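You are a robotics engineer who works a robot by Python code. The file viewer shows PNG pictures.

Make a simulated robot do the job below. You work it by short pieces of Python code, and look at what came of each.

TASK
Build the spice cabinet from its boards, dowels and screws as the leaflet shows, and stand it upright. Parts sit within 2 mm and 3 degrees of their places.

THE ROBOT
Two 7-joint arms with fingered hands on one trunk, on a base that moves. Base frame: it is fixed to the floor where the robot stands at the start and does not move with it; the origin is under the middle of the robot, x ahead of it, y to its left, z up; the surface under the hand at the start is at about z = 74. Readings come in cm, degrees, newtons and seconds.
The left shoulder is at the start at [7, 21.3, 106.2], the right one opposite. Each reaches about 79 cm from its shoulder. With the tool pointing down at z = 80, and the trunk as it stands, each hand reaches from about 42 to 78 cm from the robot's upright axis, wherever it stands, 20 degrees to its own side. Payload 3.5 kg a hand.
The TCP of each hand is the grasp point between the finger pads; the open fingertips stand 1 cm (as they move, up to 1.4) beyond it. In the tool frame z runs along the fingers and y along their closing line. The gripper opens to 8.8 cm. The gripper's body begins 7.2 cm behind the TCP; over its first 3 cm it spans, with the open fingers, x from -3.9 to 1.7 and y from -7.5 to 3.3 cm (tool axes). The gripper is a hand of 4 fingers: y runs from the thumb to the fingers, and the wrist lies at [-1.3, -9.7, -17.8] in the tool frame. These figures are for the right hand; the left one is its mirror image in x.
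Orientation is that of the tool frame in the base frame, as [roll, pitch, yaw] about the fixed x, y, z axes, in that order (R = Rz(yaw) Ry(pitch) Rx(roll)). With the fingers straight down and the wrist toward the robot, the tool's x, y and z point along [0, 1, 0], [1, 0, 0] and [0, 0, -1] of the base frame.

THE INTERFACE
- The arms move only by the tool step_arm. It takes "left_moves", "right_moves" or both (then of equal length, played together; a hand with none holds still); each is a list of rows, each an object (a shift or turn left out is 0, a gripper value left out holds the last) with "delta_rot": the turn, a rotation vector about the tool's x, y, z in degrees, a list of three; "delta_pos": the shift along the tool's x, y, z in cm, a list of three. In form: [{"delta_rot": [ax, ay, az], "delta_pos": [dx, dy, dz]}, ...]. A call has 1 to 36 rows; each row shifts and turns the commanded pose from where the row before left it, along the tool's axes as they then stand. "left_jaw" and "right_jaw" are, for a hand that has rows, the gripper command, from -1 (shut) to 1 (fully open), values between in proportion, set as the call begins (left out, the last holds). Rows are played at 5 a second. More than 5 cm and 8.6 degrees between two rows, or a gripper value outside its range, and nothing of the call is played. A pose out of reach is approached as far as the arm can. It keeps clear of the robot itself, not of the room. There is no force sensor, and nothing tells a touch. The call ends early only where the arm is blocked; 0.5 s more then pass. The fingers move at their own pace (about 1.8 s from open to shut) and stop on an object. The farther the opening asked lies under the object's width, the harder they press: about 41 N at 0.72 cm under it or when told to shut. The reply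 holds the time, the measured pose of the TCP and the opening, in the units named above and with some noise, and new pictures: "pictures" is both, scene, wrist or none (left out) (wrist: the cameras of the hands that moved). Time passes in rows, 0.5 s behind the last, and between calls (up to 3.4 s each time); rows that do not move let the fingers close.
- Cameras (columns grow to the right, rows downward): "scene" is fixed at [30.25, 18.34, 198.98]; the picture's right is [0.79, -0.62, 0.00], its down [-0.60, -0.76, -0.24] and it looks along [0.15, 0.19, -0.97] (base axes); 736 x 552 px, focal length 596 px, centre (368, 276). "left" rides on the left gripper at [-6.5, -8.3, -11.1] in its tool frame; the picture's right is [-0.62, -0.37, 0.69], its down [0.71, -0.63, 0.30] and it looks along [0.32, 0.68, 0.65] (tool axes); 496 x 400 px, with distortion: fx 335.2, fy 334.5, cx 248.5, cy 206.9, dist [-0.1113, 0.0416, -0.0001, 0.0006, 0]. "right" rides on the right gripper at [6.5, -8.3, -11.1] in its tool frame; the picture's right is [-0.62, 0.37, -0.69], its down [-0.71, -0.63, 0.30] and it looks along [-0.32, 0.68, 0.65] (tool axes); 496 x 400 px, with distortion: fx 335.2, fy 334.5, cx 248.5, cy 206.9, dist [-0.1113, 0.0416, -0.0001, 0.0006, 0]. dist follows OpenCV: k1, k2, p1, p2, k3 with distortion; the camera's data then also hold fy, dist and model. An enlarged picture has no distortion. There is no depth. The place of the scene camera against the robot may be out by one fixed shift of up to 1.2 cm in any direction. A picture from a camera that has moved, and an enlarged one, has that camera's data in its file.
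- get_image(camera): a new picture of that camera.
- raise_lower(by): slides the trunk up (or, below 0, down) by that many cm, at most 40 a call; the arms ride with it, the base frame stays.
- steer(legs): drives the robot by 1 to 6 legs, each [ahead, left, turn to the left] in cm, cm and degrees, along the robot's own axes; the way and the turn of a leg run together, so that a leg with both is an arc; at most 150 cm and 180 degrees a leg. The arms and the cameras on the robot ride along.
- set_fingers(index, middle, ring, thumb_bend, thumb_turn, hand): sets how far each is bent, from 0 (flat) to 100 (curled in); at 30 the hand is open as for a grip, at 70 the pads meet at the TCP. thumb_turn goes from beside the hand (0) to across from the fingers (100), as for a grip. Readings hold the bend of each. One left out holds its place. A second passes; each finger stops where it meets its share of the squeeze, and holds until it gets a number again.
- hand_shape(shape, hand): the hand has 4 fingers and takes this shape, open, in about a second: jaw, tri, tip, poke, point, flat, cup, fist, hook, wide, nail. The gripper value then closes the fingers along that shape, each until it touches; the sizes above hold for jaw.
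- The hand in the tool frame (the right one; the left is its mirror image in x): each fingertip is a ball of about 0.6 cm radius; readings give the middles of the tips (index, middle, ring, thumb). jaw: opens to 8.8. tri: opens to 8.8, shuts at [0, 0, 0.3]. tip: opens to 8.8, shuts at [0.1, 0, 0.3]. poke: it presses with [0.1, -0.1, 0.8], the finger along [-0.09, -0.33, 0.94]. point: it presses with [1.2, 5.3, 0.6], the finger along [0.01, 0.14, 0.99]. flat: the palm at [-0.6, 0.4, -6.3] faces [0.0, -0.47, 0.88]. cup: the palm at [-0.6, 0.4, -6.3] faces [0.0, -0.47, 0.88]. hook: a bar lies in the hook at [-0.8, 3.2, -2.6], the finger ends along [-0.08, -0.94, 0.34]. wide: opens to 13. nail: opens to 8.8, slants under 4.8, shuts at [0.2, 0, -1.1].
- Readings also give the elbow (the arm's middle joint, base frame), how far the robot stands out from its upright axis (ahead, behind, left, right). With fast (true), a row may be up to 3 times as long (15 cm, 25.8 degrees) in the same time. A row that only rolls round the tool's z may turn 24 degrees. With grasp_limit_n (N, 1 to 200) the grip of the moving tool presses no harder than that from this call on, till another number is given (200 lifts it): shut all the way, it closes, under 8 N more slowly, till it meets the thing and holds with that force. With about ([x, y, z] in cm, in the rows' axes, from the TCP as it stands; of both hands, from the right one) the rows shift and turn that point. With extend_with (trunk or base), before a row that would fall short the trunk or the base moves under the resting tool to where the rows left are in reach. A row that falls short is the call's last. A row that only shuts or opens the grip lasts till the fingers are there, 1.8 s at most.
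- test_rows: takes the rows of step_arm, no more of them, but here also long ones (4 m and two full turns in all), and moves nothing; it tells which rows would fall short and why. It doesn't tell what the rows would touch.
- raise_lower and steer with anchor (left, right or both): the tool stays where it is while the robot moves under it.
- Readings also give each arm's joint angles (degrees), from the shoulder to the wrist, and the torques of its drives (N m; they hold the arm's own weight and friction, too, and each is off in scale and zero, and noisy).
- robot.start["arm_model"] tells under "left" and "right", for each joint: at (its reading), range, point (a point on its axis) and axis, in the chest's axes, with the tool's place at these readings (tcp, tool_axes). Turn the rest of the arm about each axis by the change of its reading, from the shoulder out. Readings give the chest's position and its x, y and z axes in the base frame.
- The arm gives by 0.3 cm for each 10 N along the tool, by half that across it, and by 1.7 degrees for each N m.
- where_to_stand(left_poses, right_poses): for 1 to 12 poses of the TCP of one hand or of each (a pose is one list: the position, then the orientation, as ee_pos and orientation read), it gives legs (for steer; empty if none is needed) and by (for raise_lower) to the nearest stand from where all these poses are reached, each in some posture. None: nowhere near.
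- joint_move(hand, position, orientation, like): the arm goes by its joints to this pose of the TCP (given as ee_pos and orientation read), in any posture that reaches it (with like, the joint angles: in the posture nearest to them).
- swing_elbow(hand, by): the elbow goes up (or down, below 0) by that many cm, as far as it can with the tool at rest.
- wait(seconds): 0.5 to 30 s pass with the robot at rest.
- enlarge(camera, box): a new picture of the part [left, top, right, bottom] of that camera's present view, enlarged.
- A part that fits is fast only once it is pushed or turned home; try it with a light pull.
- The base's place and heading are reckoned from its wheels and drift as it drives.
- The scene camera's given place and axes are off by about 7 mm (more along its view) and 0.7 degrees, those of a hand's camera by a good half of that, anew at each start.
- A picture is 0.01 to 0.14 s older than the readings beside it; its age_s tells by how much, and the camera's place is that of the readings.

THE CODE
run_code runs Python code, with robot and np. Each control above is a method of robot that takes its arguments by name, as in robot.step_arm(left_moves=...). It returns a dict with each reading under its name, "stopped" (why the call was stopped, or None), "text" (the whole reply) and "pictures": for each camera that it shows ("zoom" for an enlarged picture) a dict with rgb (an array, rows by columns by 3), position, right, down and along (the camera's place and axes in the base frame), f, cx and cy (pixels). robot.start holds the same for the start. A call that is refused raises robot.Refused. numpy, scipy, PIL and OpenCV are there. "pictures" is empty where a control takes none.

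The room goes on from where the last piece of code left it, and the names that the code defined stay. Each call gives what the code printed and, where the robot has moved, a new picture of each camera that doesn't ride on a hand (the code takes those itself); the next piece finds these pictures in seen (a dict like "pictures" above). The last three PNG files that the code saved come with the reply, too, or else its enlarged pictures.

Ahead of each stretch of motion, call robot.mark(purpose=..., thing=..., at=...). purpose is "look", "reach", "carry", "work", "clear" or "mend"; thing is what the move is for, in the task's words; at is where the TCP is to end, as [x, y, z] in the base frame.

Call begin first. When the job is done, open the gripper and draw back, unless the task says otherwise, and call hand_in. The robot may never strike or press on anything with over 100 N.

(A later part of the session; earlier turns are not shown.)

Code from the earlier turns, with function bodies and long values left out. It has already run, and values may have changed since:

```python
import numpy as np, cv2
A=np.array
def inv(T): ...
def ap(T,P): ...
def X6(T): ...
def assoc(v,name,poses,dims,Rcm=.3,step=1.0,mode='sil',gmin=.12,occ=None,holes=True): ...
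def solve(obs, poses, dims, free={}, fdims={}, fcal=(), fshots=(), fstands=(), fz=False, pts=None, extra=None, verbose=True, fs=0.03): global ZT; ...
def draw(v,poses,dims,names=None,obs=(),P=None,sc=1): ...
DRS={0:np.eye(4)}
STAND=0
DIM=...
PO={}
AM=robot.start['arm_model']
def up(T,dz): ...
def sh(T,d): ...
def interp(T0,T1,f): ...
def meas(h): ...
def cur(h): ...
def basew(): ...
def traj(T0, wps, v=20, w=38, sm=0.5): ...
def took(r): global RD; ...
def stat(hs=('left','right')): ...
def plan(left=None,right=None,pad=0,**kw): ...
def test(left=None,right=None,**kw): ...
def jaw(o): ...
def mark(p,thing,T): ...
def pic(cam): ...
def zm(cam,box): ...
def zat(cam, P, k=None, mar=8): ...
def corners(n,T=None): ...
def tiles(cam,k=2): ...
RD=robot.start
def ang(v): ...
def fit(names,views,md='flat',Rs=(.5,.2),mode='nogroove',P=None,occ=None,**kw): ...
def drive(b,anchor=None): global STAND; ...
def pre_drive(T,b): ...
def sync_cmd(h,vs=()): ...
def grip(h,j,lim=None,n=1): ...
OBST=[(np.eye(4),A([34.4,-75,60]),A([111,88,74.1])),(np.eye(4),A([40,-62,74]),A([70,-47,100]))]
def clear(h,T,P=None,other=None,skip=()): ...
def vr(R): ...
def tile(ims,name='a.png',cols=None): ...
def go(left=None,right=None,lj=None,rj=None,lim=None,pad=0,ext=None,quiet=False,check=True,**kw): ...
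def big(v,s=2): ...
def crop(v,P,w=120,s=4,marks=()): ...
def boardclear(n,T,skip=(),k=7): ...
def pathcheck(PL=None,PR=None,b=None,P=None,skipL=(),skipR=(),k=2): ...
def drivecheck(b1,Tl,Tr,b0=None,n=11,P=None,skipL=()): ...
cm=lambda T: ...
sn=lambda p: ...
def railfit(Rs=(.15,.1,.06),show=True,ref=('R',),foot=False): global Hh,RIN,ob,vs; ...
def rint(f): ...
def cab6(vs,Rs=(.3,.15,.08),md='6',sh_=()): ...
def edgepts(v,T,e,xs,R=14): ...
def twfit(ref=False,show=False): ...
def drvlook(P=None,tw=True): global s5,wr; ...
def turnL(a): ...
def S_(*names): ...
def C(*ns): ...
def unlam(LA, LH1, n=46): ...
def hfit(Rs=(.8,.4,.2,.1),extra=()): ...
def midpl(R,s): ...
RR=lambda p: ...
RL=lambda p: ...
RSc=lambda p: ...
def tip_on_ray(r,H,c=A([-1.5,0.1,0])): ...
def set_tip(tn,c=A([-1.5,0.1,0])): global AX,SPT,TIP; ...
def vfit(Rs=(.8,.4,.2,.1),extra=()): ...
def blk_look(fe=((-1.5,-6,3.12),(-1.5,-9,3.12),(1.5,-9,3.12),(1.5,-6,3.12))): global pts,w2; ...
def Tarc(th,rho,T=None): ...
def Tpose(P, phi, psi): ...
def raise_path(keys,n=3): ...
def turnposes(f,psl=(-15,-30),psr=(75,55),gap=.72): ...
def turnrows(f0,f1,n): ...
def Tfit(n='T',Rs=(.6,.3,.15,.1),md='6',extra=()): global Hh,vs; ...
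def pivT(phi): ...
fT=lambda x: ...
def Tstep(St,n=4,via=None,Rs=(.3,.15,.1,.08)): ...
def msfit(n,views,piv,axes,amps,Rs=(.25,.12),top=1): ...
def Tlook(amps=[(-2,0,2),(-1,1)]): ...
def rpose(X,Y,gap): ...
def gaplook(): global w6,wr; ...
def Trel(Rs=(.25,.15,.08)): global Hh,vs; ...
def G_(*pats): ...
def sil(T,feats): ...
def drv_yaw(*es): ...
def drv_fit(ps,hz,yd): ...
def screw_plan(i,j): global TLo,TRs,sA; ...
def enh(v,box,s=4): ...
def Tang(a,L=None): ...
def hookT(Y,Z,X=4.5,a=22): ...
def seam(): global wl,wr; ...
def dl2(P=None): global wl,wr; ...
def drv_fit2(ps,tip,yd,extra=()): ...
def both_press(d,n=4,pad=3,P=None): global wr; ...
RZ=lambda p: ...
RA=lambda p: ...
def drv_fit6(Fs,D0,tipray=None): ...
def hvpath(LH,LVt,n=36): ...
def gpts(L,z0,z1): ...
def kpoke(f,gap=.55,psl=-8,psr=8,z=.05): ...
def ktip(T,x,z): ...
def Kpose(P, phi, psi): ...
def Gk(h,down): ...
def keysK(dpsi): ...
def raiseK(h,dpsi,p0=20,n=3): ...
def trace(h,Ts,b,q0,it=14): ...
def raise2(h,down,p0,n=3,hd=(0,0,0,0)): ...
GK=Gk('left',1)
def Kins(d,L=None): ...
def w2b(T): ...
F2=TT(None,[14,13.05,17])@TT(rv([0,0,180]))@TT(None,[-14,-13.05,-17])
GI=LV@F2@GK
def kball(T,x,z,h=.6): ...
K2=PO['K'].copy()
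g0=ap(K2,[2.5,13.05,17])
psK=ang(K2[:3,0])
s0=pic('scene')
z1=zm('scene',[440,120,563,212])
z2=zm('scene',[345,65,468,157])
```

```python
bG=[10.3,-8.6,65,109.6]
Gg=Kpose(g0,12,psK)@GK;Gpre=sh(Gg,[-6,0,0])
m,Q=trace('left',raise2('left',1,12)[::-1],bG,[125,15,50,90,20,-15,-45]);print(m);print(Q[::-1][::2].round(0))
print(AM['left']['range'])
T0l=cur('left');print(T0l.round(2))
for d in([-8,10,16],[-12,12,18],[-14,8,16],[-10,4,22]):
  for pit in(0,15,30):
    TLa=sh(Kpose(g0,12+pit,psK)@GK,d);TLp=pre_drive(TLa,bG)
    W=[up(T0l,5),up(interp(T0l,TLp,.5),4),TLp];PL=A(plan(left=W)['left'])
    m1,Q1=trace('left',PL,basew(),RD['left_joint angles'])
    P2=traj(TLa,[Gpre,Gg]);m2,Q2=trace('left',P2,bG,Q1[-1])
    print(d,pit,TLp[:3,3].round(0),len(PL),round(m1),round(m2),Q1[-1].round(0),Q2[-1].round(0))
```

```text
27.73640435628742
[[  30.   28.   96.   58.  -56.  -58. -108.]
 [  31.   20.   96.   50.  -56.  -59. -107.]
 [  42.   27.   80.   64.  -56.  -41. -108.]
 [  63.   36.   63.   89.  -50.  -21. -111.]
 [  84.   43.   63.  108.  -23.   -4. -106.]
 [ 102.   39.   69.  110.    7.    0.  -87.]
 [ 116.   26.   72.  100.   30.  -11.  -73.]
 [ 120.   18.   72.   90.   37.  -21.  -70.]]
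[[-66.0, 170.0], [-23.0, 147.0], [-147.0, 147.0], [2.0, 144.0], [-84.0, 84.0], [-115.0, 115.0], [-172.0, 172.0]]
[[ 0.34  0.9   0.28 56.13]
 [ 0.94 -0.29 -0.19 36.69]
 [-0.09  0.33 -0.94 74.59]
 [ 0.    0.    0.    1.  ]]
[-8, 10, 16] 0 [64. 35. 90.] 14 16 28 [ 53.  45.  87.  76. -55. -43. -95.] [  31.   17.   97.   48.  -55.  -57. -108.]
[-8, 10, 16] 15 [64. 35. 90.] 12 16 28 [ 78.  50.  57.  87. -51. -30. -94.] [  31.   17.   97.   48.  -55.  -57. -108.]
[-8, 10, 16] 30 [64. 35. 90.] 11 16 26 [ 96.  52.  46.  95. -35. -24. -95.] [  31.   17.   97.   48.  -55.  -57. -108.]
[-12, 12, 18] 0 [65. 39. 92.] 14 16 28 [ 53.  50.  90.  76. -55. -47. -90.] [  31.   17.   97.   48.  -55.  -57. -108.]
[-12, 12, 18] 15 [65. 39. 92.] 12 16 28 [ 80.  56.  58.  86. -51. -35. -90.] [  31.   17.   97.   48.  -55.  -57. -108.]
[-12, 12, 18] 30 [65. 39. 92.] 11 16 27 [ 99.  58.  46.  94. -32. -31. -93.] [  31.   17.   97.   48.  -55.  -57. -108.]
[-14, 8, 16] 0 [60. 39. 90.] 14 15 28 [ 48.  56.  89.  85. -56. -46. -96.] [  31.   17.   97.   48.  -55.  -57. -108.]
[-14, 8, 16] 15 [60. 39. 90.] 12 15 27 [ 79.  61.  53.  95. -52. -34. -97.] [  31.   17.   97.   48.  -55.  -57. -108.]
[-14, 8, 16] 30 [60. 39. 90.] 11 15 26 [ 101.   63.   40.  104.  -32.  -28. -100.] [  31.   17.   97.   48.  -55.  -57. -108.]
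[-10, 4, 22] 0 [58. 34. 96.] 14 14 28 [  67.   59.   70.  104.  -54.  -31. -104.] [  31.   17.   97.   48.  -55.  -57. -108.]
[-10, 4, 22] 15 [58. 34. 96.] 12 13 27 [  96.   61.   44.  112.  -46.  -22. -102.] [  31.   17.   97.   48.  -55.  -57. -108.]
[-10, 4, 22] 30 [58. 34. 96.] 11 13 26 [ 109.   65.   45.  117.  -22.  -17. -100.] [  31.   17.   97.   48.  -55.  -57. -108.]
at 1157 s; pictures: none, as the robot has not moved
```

```python
TLa=sh(Kpose(g0,24,psK)@GK,[-10,8,15]);TLp=pre_drive(TLa,bG);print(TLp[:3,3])
W=[(sh(T0l,[.4,0,1.2]),8),sh(T0l,[1.5,0,6]),up(interp(T0l,TLp,.55),3),TLp];PL=A(plan(left=W)['left'])
pathcheck(PL,None,k=2);test(left=PL)
print(drivecheck(bG,TLp,cur('right'),n=15))
P2=A(traj(TLa,[up(Gpre,1),Gpre,Gg]))
print([round(clear('left',T),1) for T in P2]);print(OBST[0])
S_('spheres')
```

```text
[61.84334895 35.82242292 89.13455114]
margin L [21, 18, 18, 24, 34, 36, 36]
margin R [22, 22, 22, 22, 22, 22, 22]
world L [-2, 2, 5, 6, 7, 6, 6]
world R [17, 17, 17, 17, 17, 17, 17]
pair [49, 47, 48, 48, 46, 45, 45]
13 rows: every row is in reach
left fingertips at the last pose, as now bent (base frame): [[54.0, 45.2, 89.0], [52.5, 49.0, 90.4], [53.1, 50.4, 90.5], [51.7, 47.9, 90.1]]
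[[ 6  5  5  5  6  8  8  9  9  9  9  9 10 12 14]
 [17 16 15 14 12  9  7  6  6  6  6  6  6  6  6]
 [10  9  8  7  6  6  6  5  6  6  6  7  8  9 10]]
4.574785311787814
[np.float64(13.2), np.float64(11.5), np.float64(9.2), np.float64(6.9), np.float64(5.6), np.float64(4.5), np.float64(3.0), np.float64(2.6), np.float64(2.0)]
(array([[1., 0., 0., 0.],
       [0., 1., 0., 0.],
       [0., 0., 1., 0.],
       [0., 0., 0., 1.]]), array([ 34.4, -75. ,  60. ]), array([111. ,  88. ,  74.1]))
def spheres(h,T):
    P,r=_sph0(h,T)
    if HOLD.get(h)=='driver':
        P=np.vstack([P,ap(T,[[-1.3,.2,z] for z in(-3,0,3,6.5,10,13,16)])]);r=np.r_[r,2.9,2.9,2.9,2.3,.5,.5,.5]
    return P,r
at 1157 s; pictures: scene
```

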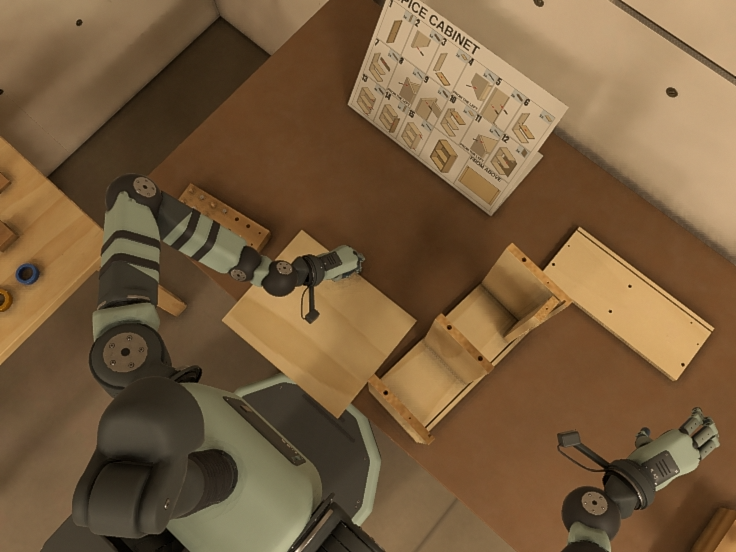

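```python
TLa=sh(Kpose(g0,24,psK)@GK,[-10,8,17]);TLp=pre_drive(TLa,bG)
W=[(sh(T0l,[.4,0,1.2]),8),sh(T0l,[1.5,0,6]),up(interp(T0l,TLp,.55),3),TLp]
mark('reach','back panel (overhanging edge)',Gg)
go(left=W)
took(robot.hand_shape(shape='jaw',hand='left'))
drive(bG[:3])
s=hfit(Rs=(.3,.15,.1));LV=PO['L'].copy()
vL=tiles('left');vR=tiles('right');stat()
tile([big(draw(pic('left'),PO,DIM)),big(draw(pic('right'),PO,DIM))],'a.png')
```

```text
left t 1161 p [61.95 35.84 91.06] dp [ 0.1   0.02 -0.07] dr [ 0.42 -0.08 -0.02] open 0.02 q [72, 56, 66, 93, -47, -33, -100] elb [ 34.  69. 103.]
base [  9.7  -9.1  63.9 110. ]
cab moved [0.   0.   0.01 0.04 0.   0.  ] origin [38.72 18.38 73.98]
left t 1165 p [22.22 43.03 90.98] dp [ 0.5   0.69 -0.15] dr [ 0.15  0.24 -0.23] open 8.77 q [72, 56, 66, 93, -47, -32, -100] elb [-19.  33. 103.]
right t 1165 p [ 71.76  18.94 109.88] dp [0.54 0.34 0.  ] dr [ 0.06  0.05 -0.14] open 6.44 q [171, 91, 38, 122, 55, 38, -51] elb [ 60. -22. 111.]
at 1165 s; pictures: scene, a.png
```

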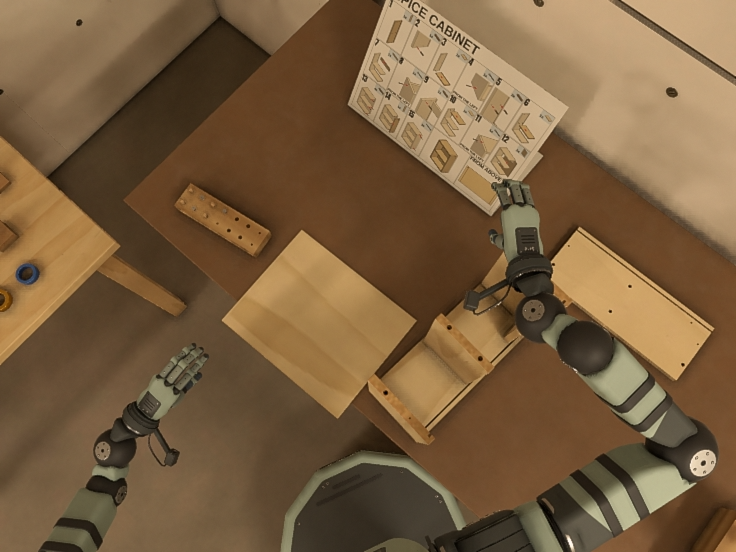

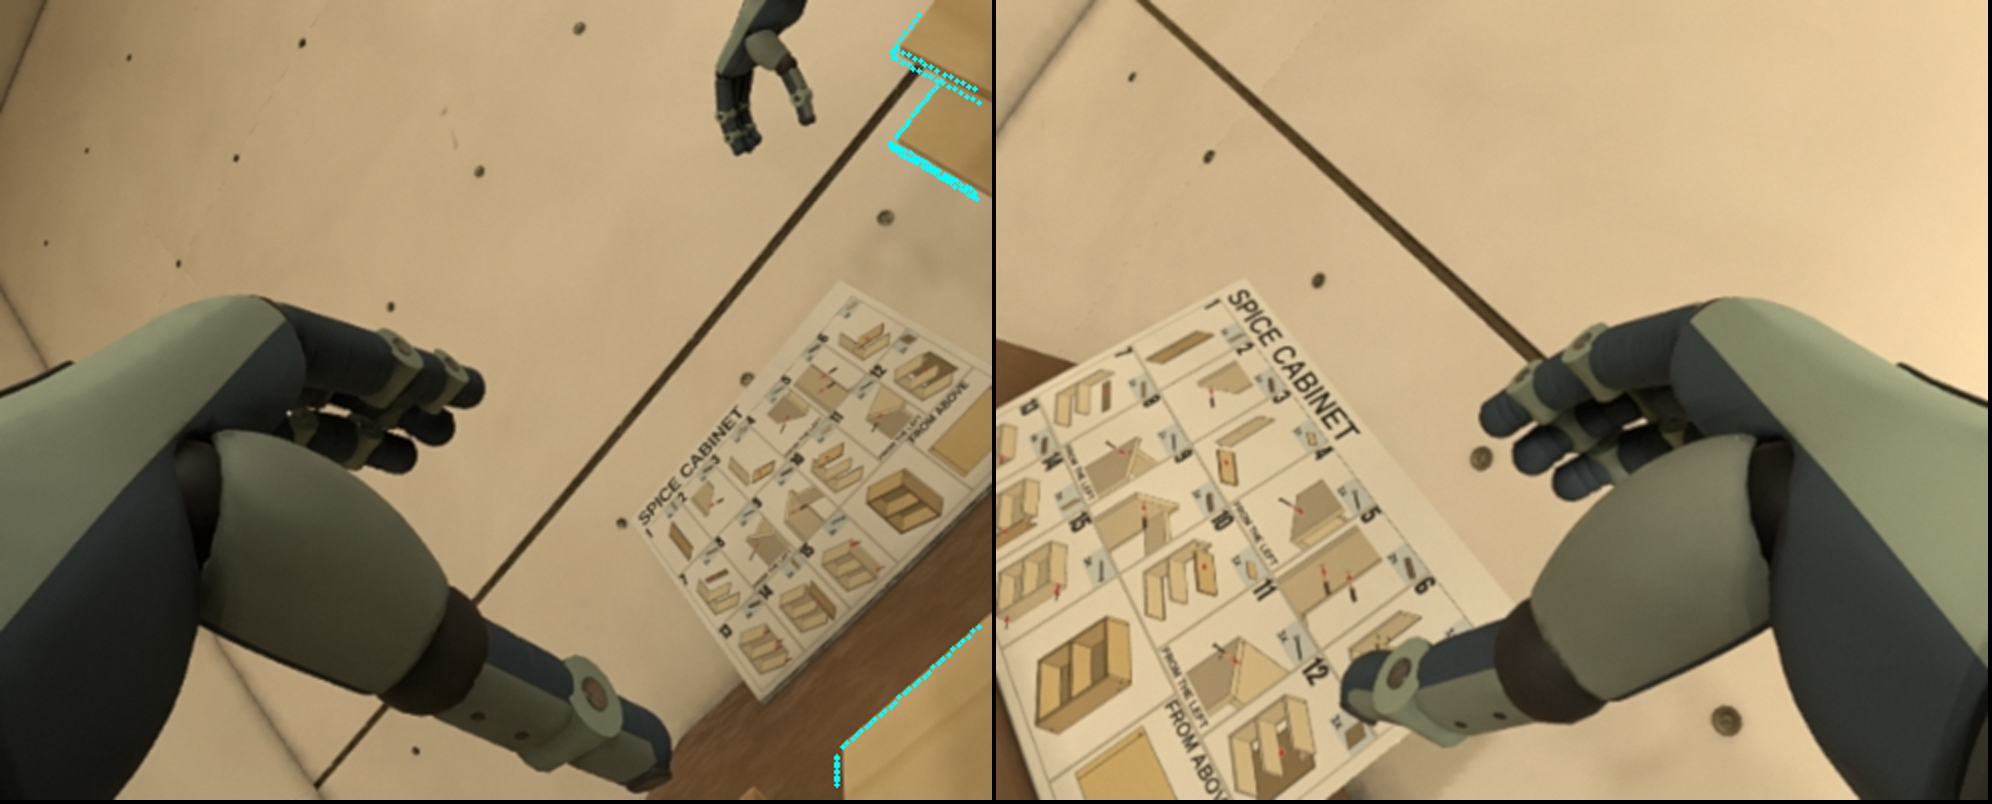

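```python
S_('sync_cmd','reshot')
sync_cmd('left',vL);sync_cmd('right',vR);vL0=vL
PO['K']=K2.copy();s=zat('scene',corners('K'),mar=15);fit(['K'],[s],md='flat',Rs=(.4,.2,.1),mode='sil');print(X6(inv(K2)@PO['K']).round(2))
W=[sh(Gpre,[-1.5,1,3]),(Gpre,12)];PL=A(plan(left=W)['left']);pathcheck(PL,None)
go(left=PL,lj=jaw(4.6))
vL=tiles('left');tile([big(draw(pic('left'),PO,DIM))],'a.png')
```

```text
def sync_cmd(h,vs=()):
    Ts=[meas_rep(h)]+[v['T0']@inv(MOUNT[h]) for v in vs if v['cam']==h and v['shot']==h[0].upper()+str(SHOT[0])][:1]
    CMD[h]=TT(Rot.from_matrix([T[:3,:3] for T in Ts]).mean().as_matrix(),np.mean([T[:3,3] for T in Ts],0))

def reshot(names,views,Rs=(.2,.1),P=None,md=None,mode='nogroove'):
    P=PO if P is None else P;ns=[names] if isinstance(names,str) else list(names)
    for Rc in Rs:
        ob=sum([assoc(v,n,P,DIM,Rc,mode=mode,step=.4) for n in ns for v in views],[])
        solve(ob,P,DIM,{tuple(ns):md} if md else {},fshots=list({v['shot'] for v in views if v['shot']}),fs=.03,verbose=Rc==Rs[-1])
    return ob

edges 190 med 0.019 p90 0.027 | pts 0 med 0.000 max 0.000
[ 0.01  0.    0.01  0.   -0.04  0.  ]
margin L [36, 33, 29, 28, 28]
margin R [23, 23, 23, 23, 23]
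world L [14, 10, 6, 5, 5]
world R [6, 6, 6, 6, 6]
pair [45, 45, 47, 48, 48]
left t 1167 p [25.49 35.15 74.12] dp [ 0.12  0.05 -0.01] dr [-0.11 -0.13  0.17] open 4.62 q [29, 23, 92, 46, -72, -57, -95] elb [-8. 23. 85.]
at 1167 s; pictures: scene, a.png
```

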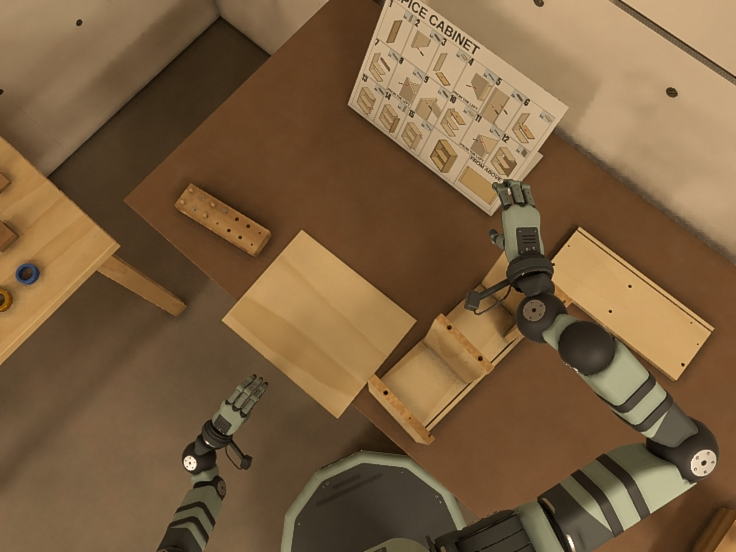

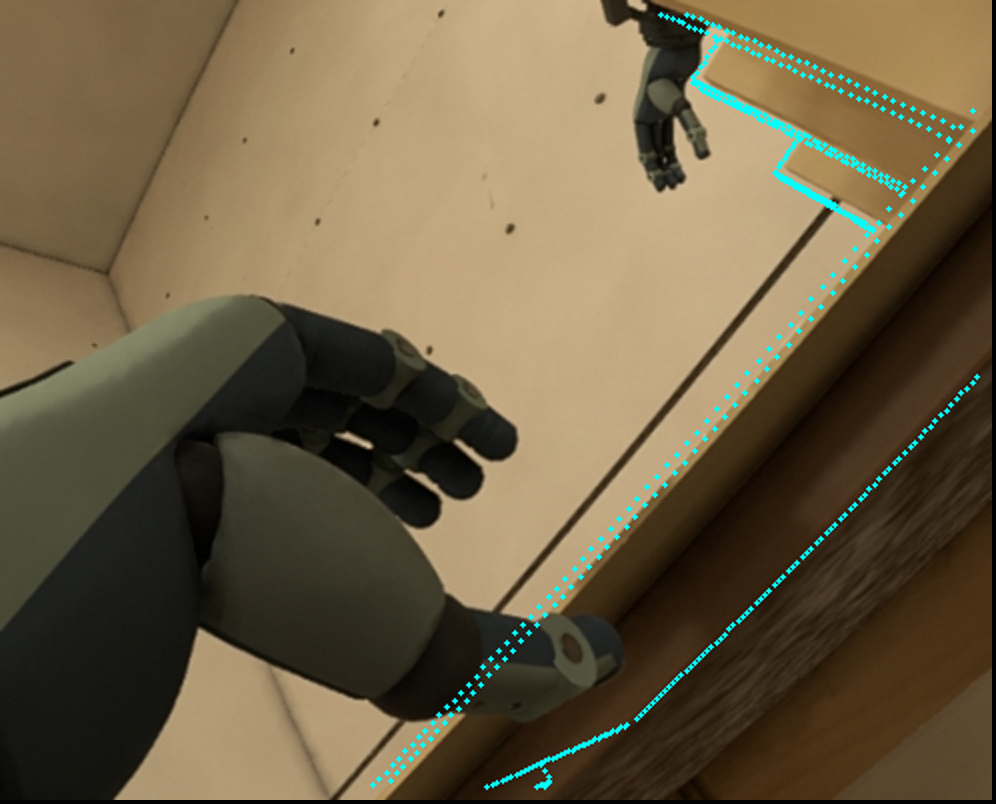

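```python
D0=DRS[STAND].copy()
def nearK(o):
    return True
S_('assoc')
for Rc in(1.2,.6,.3,.15):
    ob=sum([assoc(v,n,PO,DIM,Rc,mode='sil',step=.6) for n in['S','T','K'] for v in vL0],[])+sum([assoc(v,n,PO,DIM,Rc,mode='sil',step=.6) for n in['B','S','T'] for v in vL],[])
    solve(ob,PO,DIM,{},fshots=list({v['shot'] for v in vL0+vL}),fstands=[STAND],fs=Rc/5,verbose=True)
d=DRS[STAND]@inv(D0);print((ap(d,g0)-g0).round(2),vr(d[:3,:3]).round(2))
tile([big(draw(pic('left'),PO,DIM)),draw(vL0[1],PO,DIM,obs=ob,sc=1.5)],'a.png')
```

```text
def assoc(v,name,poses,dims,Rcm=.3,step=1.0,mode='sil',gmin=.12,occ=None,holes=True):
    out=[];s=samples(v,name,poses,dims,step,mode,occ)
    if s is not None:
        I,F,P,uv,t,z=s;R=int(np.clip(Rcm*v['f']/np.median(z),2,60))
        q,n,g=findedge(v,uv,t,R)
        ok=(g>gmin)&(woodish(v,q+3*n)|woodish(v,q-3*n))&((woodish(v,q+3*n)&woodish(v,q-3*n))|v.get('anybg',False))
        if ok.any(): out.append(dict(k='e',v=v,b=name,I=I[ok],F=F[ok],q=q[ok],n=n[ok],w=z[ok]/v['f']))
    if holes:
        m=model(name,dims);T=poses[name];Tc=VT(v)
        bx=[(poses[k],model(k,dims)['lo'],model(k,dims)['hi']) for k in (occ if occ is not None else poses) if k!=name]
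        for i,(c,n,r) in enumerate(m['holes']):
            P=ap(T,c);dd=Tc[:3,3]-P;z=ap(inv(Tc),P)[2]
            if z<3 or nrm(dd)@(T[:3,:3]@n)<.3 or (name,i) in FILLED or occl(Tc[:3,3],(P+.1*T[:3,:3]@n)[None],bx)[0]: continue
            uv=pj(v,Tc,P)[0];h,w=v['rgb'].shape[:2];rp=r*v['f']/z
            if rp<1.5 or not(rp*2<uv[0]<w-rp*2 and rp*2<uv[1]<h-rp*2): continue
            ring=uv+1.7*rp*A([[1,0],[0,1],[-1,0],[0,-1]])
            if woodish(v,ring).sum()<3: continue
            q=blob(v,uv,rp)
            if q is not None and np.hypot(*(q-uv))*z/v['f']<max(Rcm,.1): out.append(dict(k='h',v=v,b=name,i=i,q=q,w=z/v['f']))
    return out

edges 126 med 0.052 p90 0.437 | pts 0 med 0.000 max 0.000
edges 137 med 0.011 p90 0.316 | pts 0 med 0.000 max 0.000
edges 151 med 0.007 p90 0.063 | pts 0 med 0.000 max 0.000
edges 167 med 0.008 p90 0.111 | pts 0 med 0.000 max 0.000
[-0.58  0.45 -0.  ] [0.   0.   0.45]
at 1167 s; pictures: a.png
```

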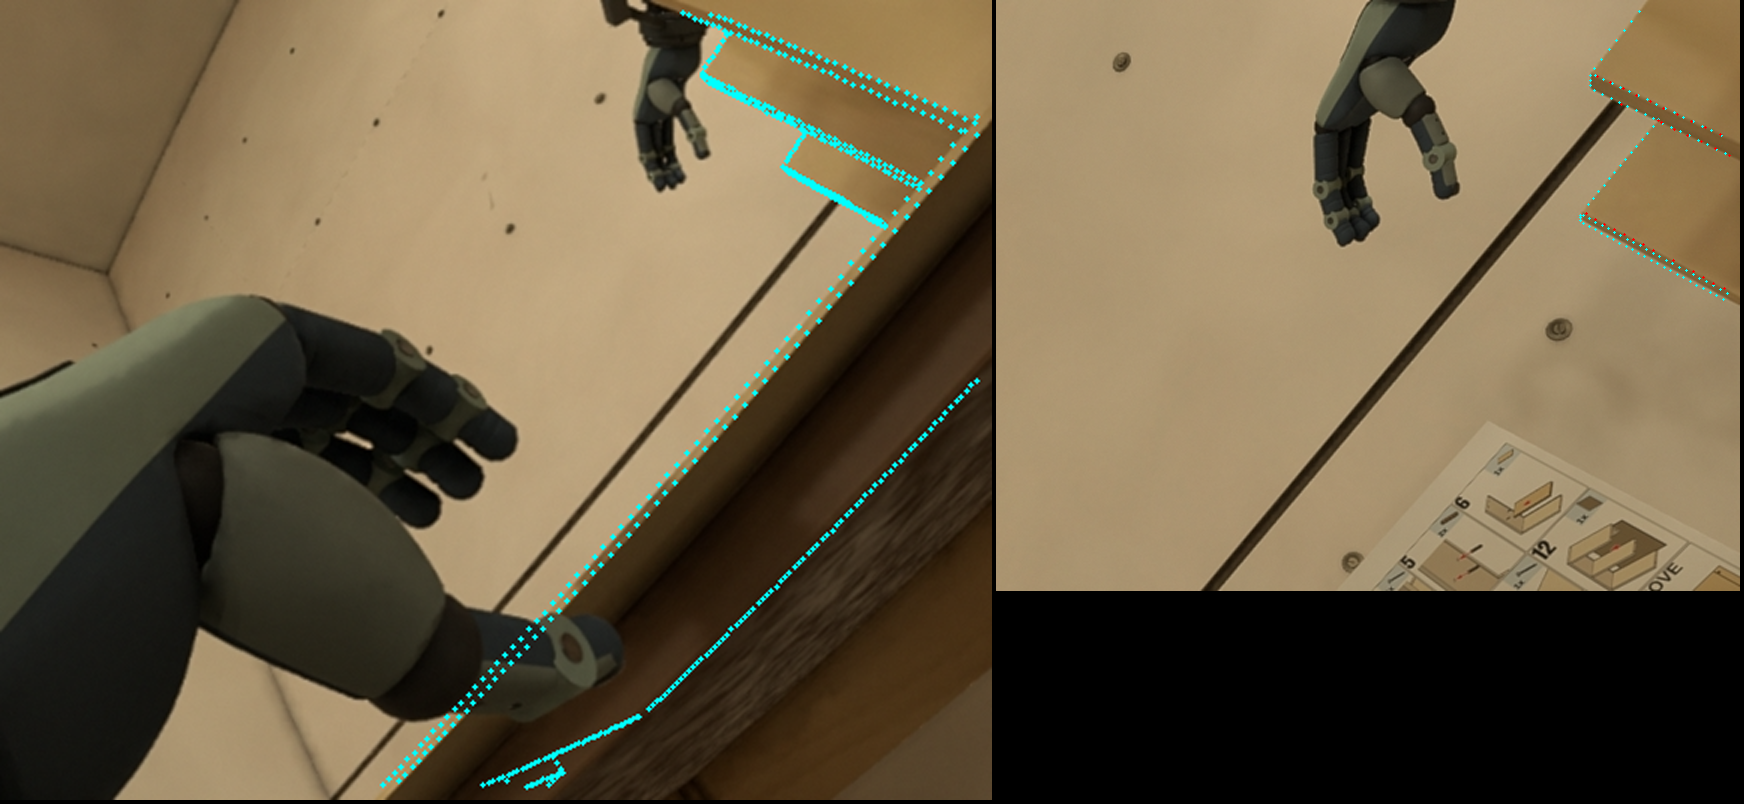

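```python
s=zat('scene',[meas('left')[:3,3],g0],k=6);tp=ap(meas('left'),A(RD['left_fingertips']))
i1=draw(s,PO,DIM,['K'],P=tp,sc=1.2)
go(left=[(sh(Gg,[.1,0,-.05]),9)],lj=jaw(2.6))
s=zat('scene',g0,k=6);tp=ap(meas('left'),A(RD['left_fingertips']));print(ap(inv(PO['K']),tp).round(2))
vL=tiles('left');tile([i1,draw(s,PO,DIM,['K'],P=tp,sc=1.2)],'a.png');tile([big(draw(pic('left'),PO,DIM))],'b.png')
```

```text
left t 1169 p [31.51 35.08 74.11] dp [ 0.05 -0.02  0.03] dr [-0.01  0.07 -0.07] open 2.68 q [31, 12, 94, 37, -65, -58, -99] elb [-3. 23. 85.]
[[ 3.27 11.34 15.89]
 [ 3.33 11.33 17.31]
 [ 3.06 11.03 18.67]
 [ 2.38 15.02 16.61]]
at 1169 s; pictures: scene, a.png, b.png
```

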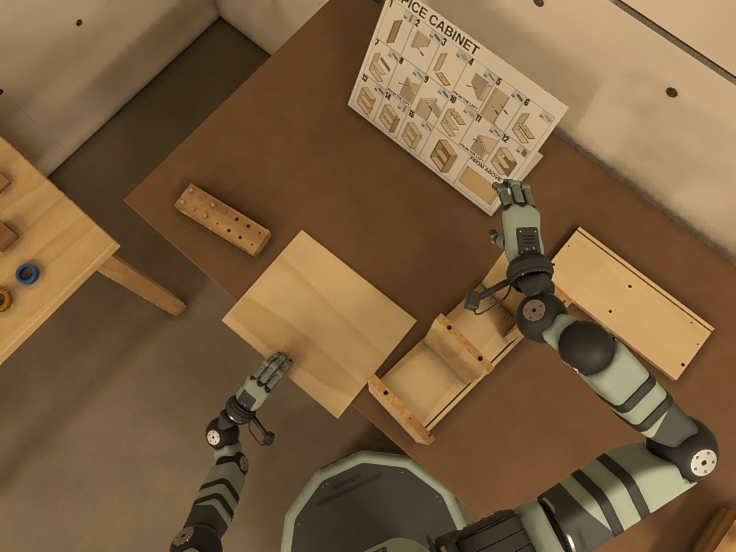

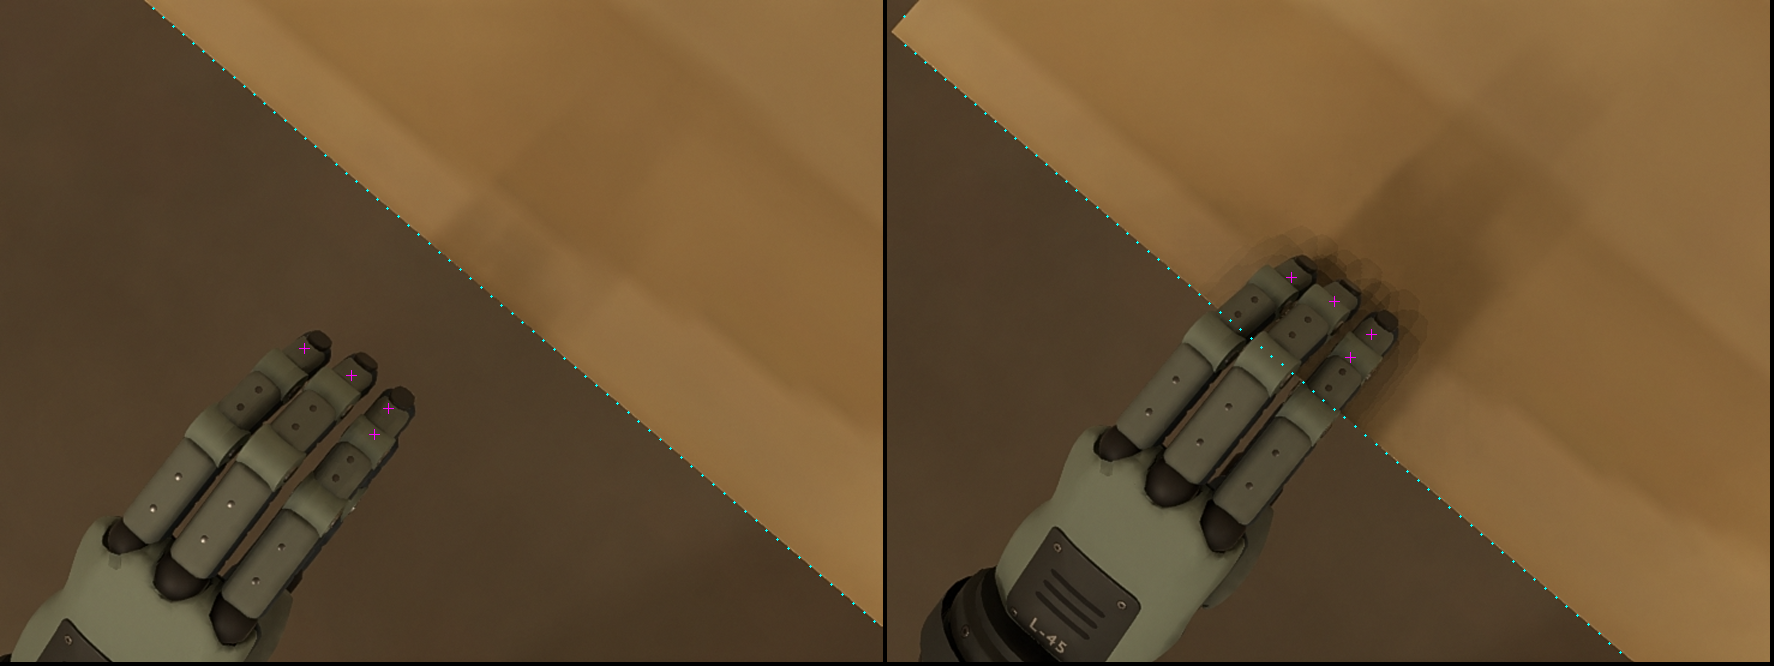

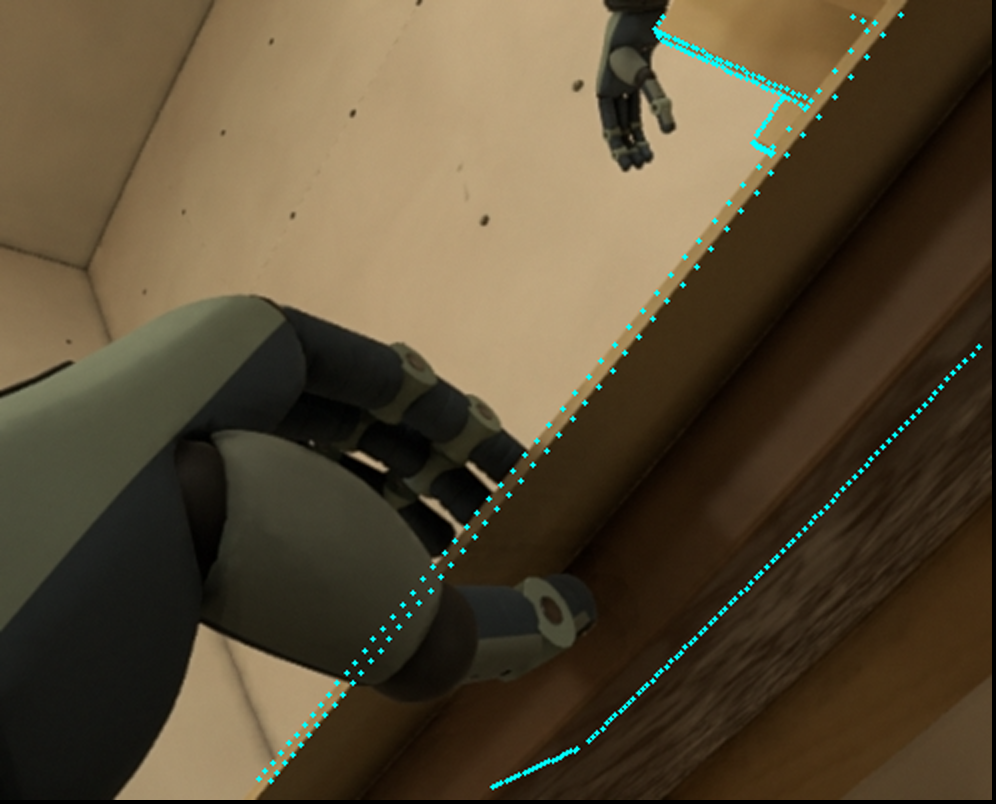

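```python
grip('left',-1,lim=32);rK0=RD;stat('left')
Kb=PO['K'].copy();s=zat('scene',corners('K'),mar=15);fit(['K'],[s],md='flat',Rs=(.6,.3,.15,.1),mode='sil');print(X6(inv(Kb)@PO['K']).round(2))
tp=ap(meas('left'),A(RD['left_fingertips']));print(ap(inv(PO['K']),tp).round(2))
tile([draw(s,PO,DIM,['K'],P=tp,sc=1.2),big(draw(pic('left'),PO,DIM))],'a.png')
```

```text
left open 0.07 [[-0.53, 0.78, 0.33], [0.88, 0.78, 0.35], [2.29, 0.46, 0.09], [-0.04, -0.51, 0.35]] [69.0, 69.0, 70.0, 70.0, 100.0]
left t 1171 p [31.48 35.07 74.1 ] dp [ 0.02 -0.03  0.02] dr [-0.01  0.07  0.13] open 0.07 q [31, 12, 94, 37, -65, -58, -99] elb [-3. 23. 85.]
edges 187 med 0.018 p90 0.027 | pts 0 med 0.000 max 0.000
[-0.    0.    0.    0.    0.01  0.  ]
[[ 3.1  12.43 15.92]
 [ 3.13 12.34 17.33]
 [ 2.83 12.5  18.76]
 [ 2.85 13.66 16.5 ]]
at 1171 s; pictures: scene, a.png
```

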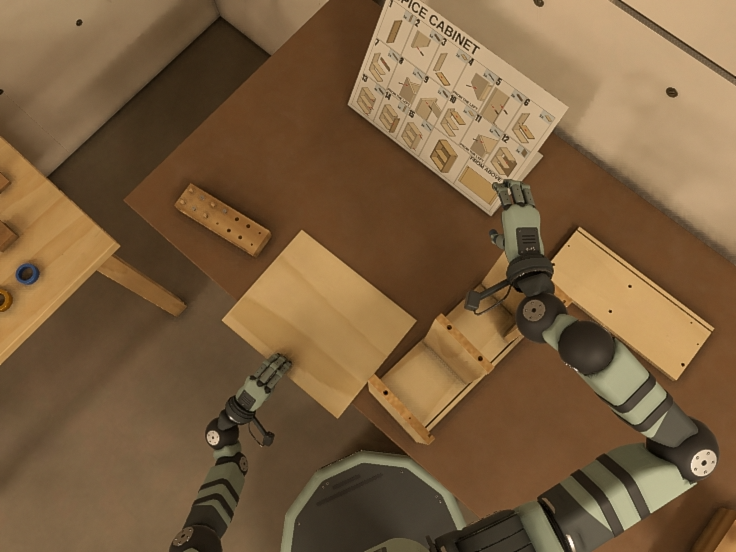

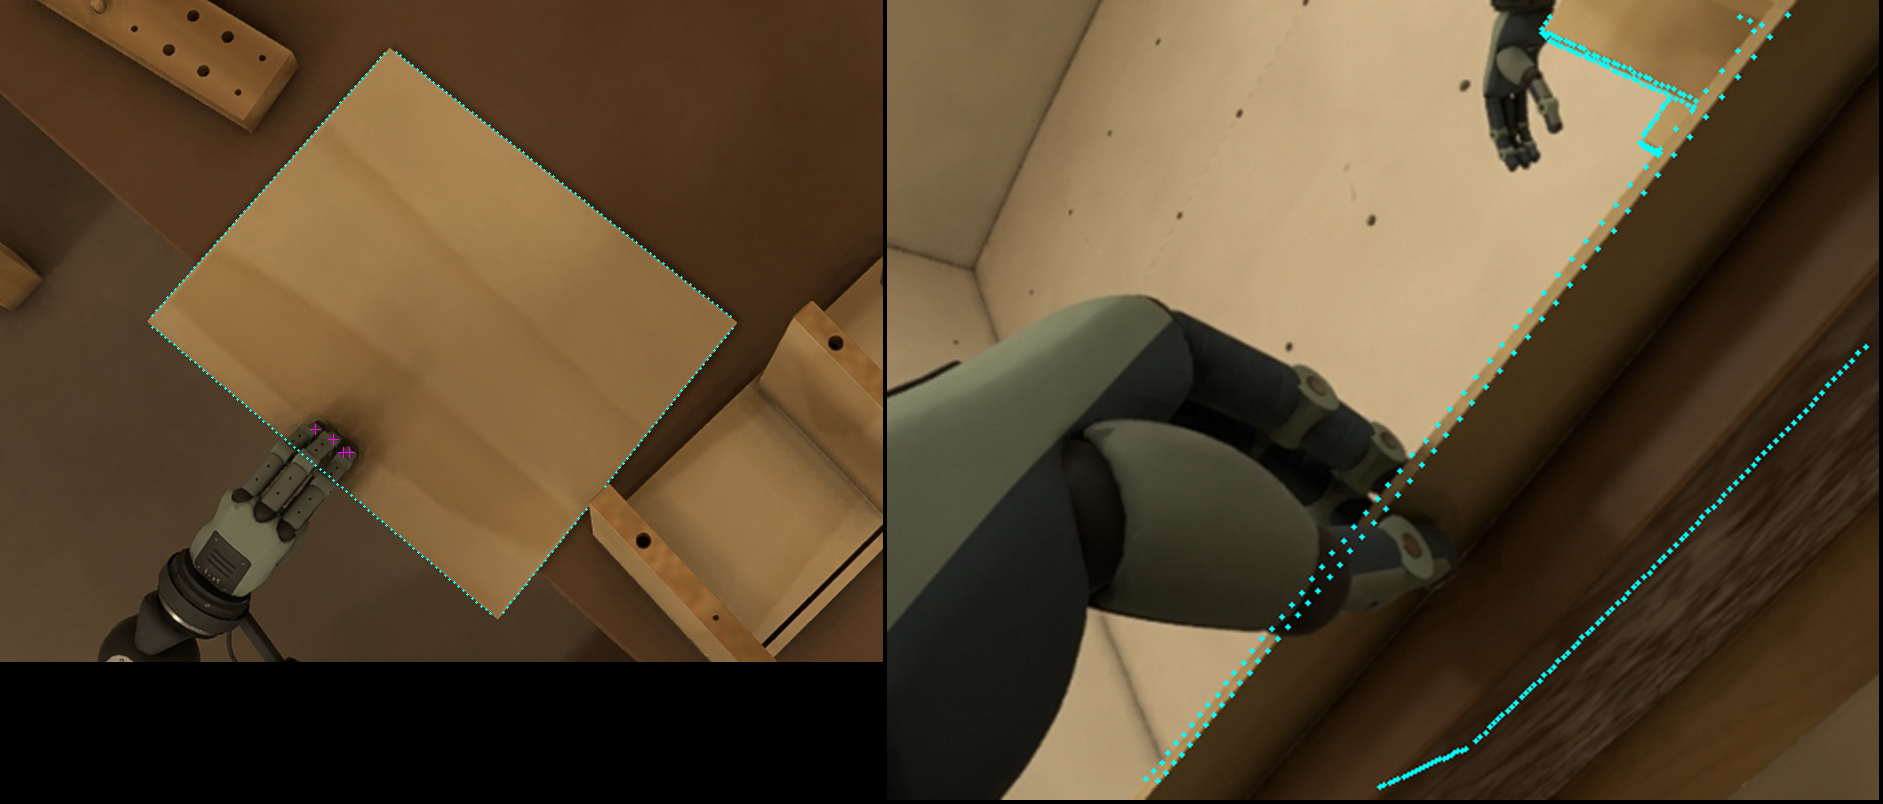

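```python
bI=[5,0,0,127.6];GI=LV@F2@GK
T0=cur('left');TLh=up(pre_drive(up(GI,28),bI),110-127.6);print(TLh[:3,3],ang(TLh[:3,1]))
v0=T0[1,3]+.45
ks=[([31.8,v0+.5,80],18,psK),([32.6,v0+1.1,86],31,psK),([33.8,v0+1.4,93],52,psK),([34,v0+1.5,98.7],73,psK-1),([32,v0+1.5,104],87,-10)]
W=[(Kpose(*k)@GK,s_) for k,s_ in zip(ks,(12,14,14,14,14))]+[(TLh,14)]
PL=A(plan(left=W,w=30)['left']);print(len(PL));pathcheck(PL,None,k=3,skipL=('K',));test(left=PL)
m,Q=trace('left',PL,basew(),RD['left_joint angles']);print(m,Q[::4].round(0))
print([round(boardclear('K',T@inv(GK),k=15),1) for T in PL[12::2]])
```

```text
[ 27.24174718  36.77238144 109.88455114] -35.527069509782784
21
margin L [29, 32, 43, 35, 41, 46, 39, 37]
margin R [23, 23, 23, 23, 23, 23, 23, 23]
world L [3, 4, 10, 17, 17, 17, 18, 19]
world R [6, 6, 6, 6, 6, 6, 6, 6]
pair [44, 39, 34, 30, 28, 27, 28, 28]
21 rows: every row is in reach
left fingertips at the last pose, as now bent (base frame): [[20.8, 39.5, 109.6], [21.4, 40.8, 109.6], [21.8, 42.1, 109.8], [19.9, 40.5, 109.6]]
29.21334744440173 [[  32.   17.   96.   47.  -55.  -56. -108.]
 [  60.   37.   68.   87.  -46.  -21. -113.]
 [  95.   41.   59.  108.  -15.    0.  -97.]
 [ 118.   32.   63.  103.   17.  -11.  -74.]
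 [ 128.   24.   66.   86.   36.  -43.  -85.]
 [ 133.   21.   62.   77.   40.  -63. -102.]]
[1.1, 3.6, 6.9, 10.0, 11.3]
at 1171 s; pictures: scene
```

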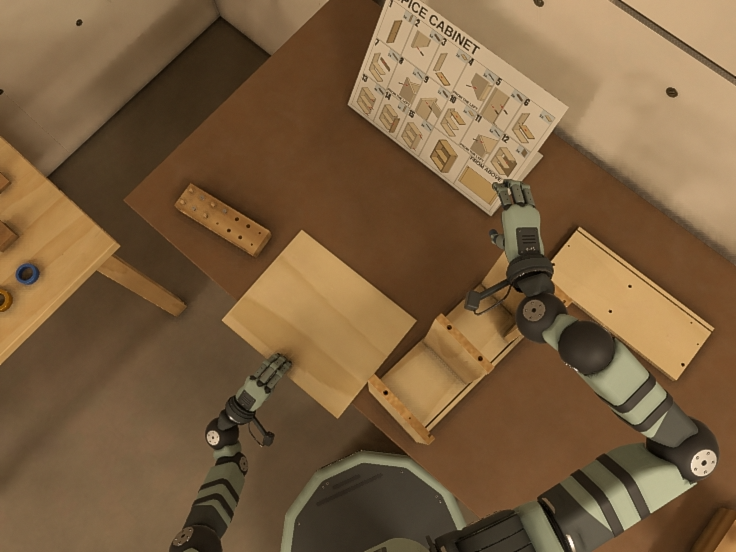

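```python
mark('carry','back panel',up(GI,26.5))
go(left=[(Kpose(*k)@GK,8) for k in ks[:2]],w=30)
Hh=meas('left');ph=np.degrees(np.arcsin((Hh[2,3]-74.2)/24.3));PO['K']=Kpose(ap(Hh@inv(GK),[2.5,13.05,17])+[.1,-.45,0],ph,psK)
Ke=PO['K'].copy();s=zat('scene',corners('K'),mar=15)
tile([draw(s,PO,DIM,['K'],sc=1.3),big(draw(pic('left'),PO,DIM))],'a.png');print(RD['left_fingertips'])
```

```text
left t 1173 p [32.57 36.09 85.92] dp [-0.04 -0.11 -0.08] dr [ 0.17  0.04 -0.04] open 0.01 q [72, 39, 60, 96, -43, -12, -111] elb [-12.  35. 101.]
[[-0.56, 0.51, 0.25], [0.74, 0.35, 0.28], [2.33, 0.29, -0.04], [-0.03, -0.36, 0.12]]
at 1173 s; pictures: scene, a.png
```

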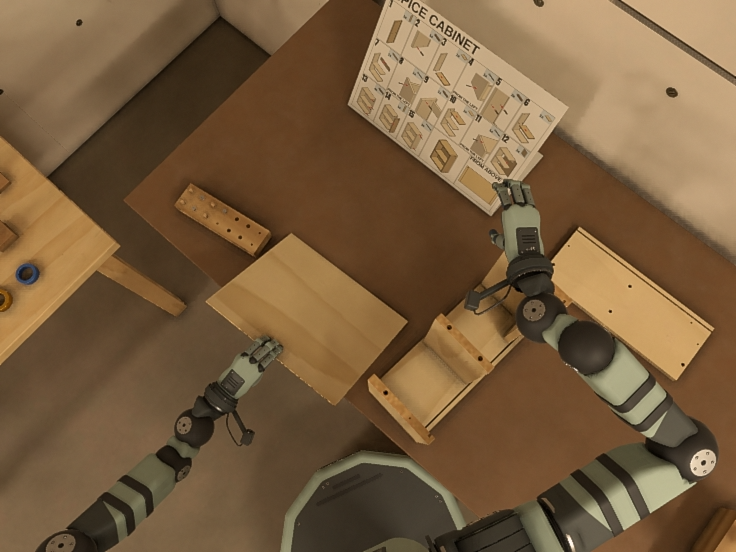

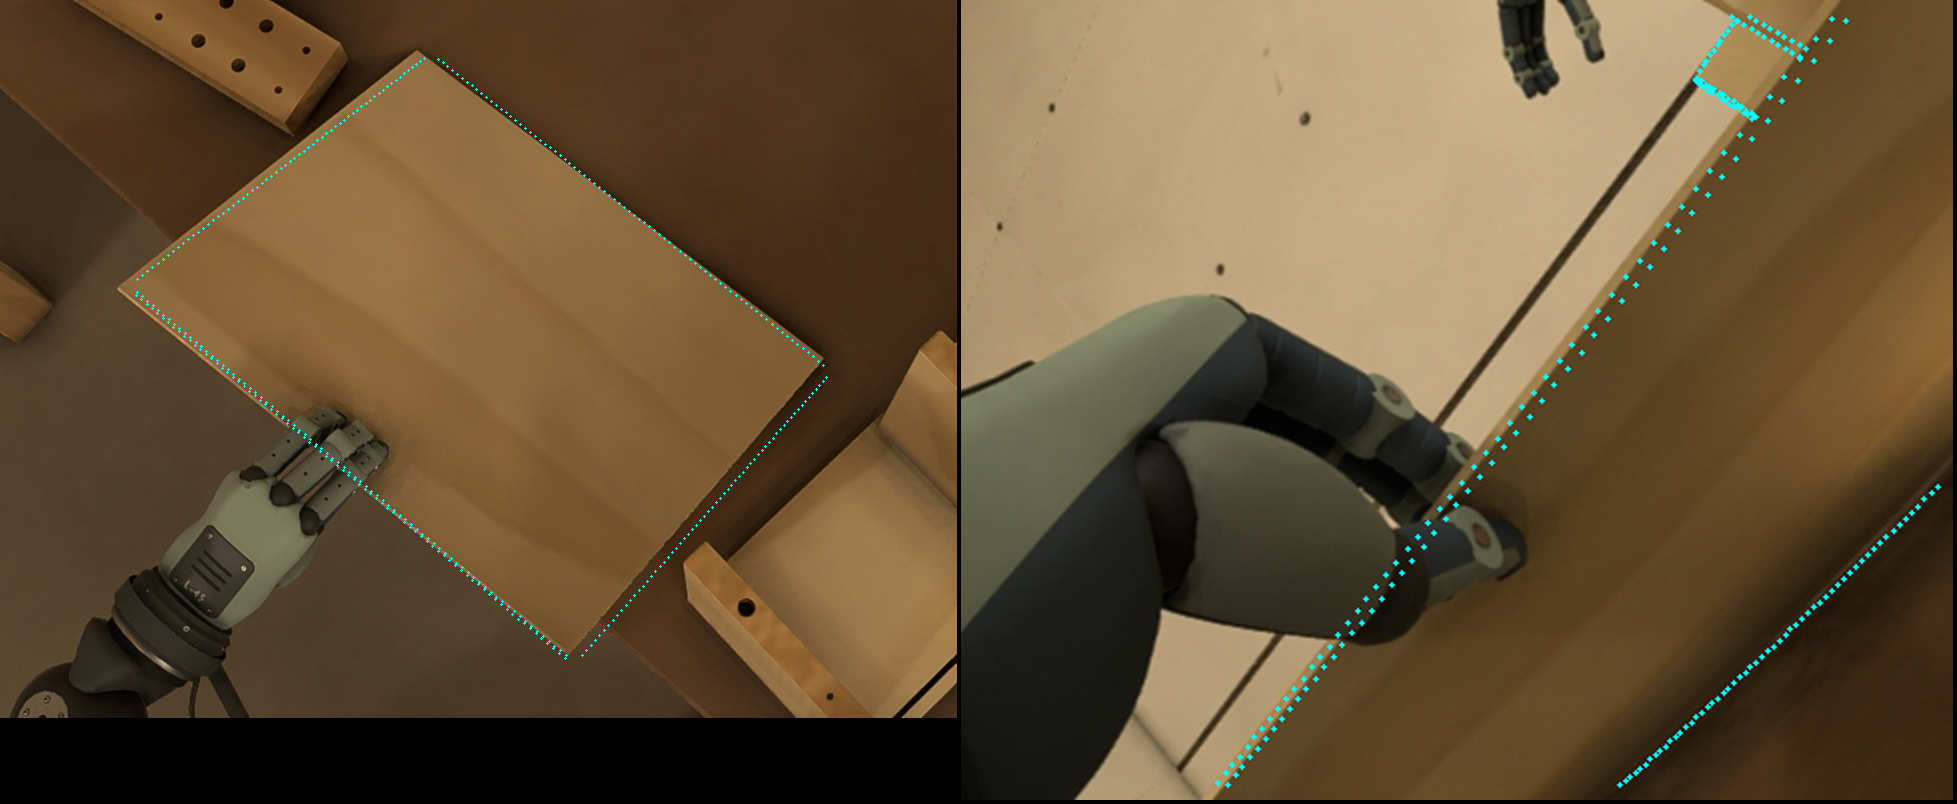

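```python
P=meas('left')[:3,3];a=zat('left',P,k=4);b=zat('scene',P,k=6)
tile([big(a,2),crop(b,P,w=120,s=4)],'a.png');print(RD['left_bend'],RD['left_fingertips']);print(RD['text'][:1500])
```

```text
[71.0, 71.0, 71.0, 71.0, 100.0] [[-0.56, 0.51, 0.25], [0.74, 0.35, 0.28], [2.33, 0.29, -0.04], [-0.03, -0.36, 0.12]]
time_s: 1173.3
left_ee_pos: [25.67, 40.55, 85.92]
left_orientation: [121.1, -3.6, 98.8]
left_opening: 0.01
left_shape: jaw
left_bend: [71.0, 71.0, 71.0, 71.0, 100.0]
left_fingertips: [[-0.56, 0.51, 0.25], [0.74, 0.35, 0.28], [2.33, 0.29, -0.04], [-0.03, -0.36, 0.12]]
left_joint angles: [72.3, 38.8, 59.5, 96.5, -43.0, -11.5, -110.9]
left_joint torques: [12.77, 0.72, 6.43, 2.07, -1.51, -0.23, 0.15]
left_elbow: [-17.77, 32.09, 101.17]
right_ee_pos: [66.6, 30.48, 109.77]
right_orientation: [140.8, -8.7, 144.1]
right_opening: 6.44
right_shape: jaw
right_bend: [41.0, 41.0, 40.0, 41.0, 99.0]
right_fingertips: [[0.51, 3.82, 0.26], [-0.98, 3.77, 0.38], [-2.27, 3.93, -0.04], [0.0, -3.9, 0.3]]
right_joint angles: [170.8, 90.7, 37.7, 121.8, 55.5, 38.3, -50.6]
right_joint torques: [4.68, -10.19, 5.81, -0.82, -1.33, 0.39, 0.02]
right_elbow: [61.18, -12.26, 111.13]
left joints allow a turn about the tool's z of: [130.0, -90.0]
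trunk travel left (down, up): [-66.4, 17.6]
robot x, y, heading: [10.06, -7.53, 73.6]
stands out: [56.1, 26.5, 45.4, 57.3]
chest position: [10.18, -6.9, 110.01]
chest axes: [[0.2818, 0.9595, -0.0027], [-0.9595, 0.2818, 0.001], [0.0017, 0.0023, 1.0]]
at 1173 s; pictures: a.png
```

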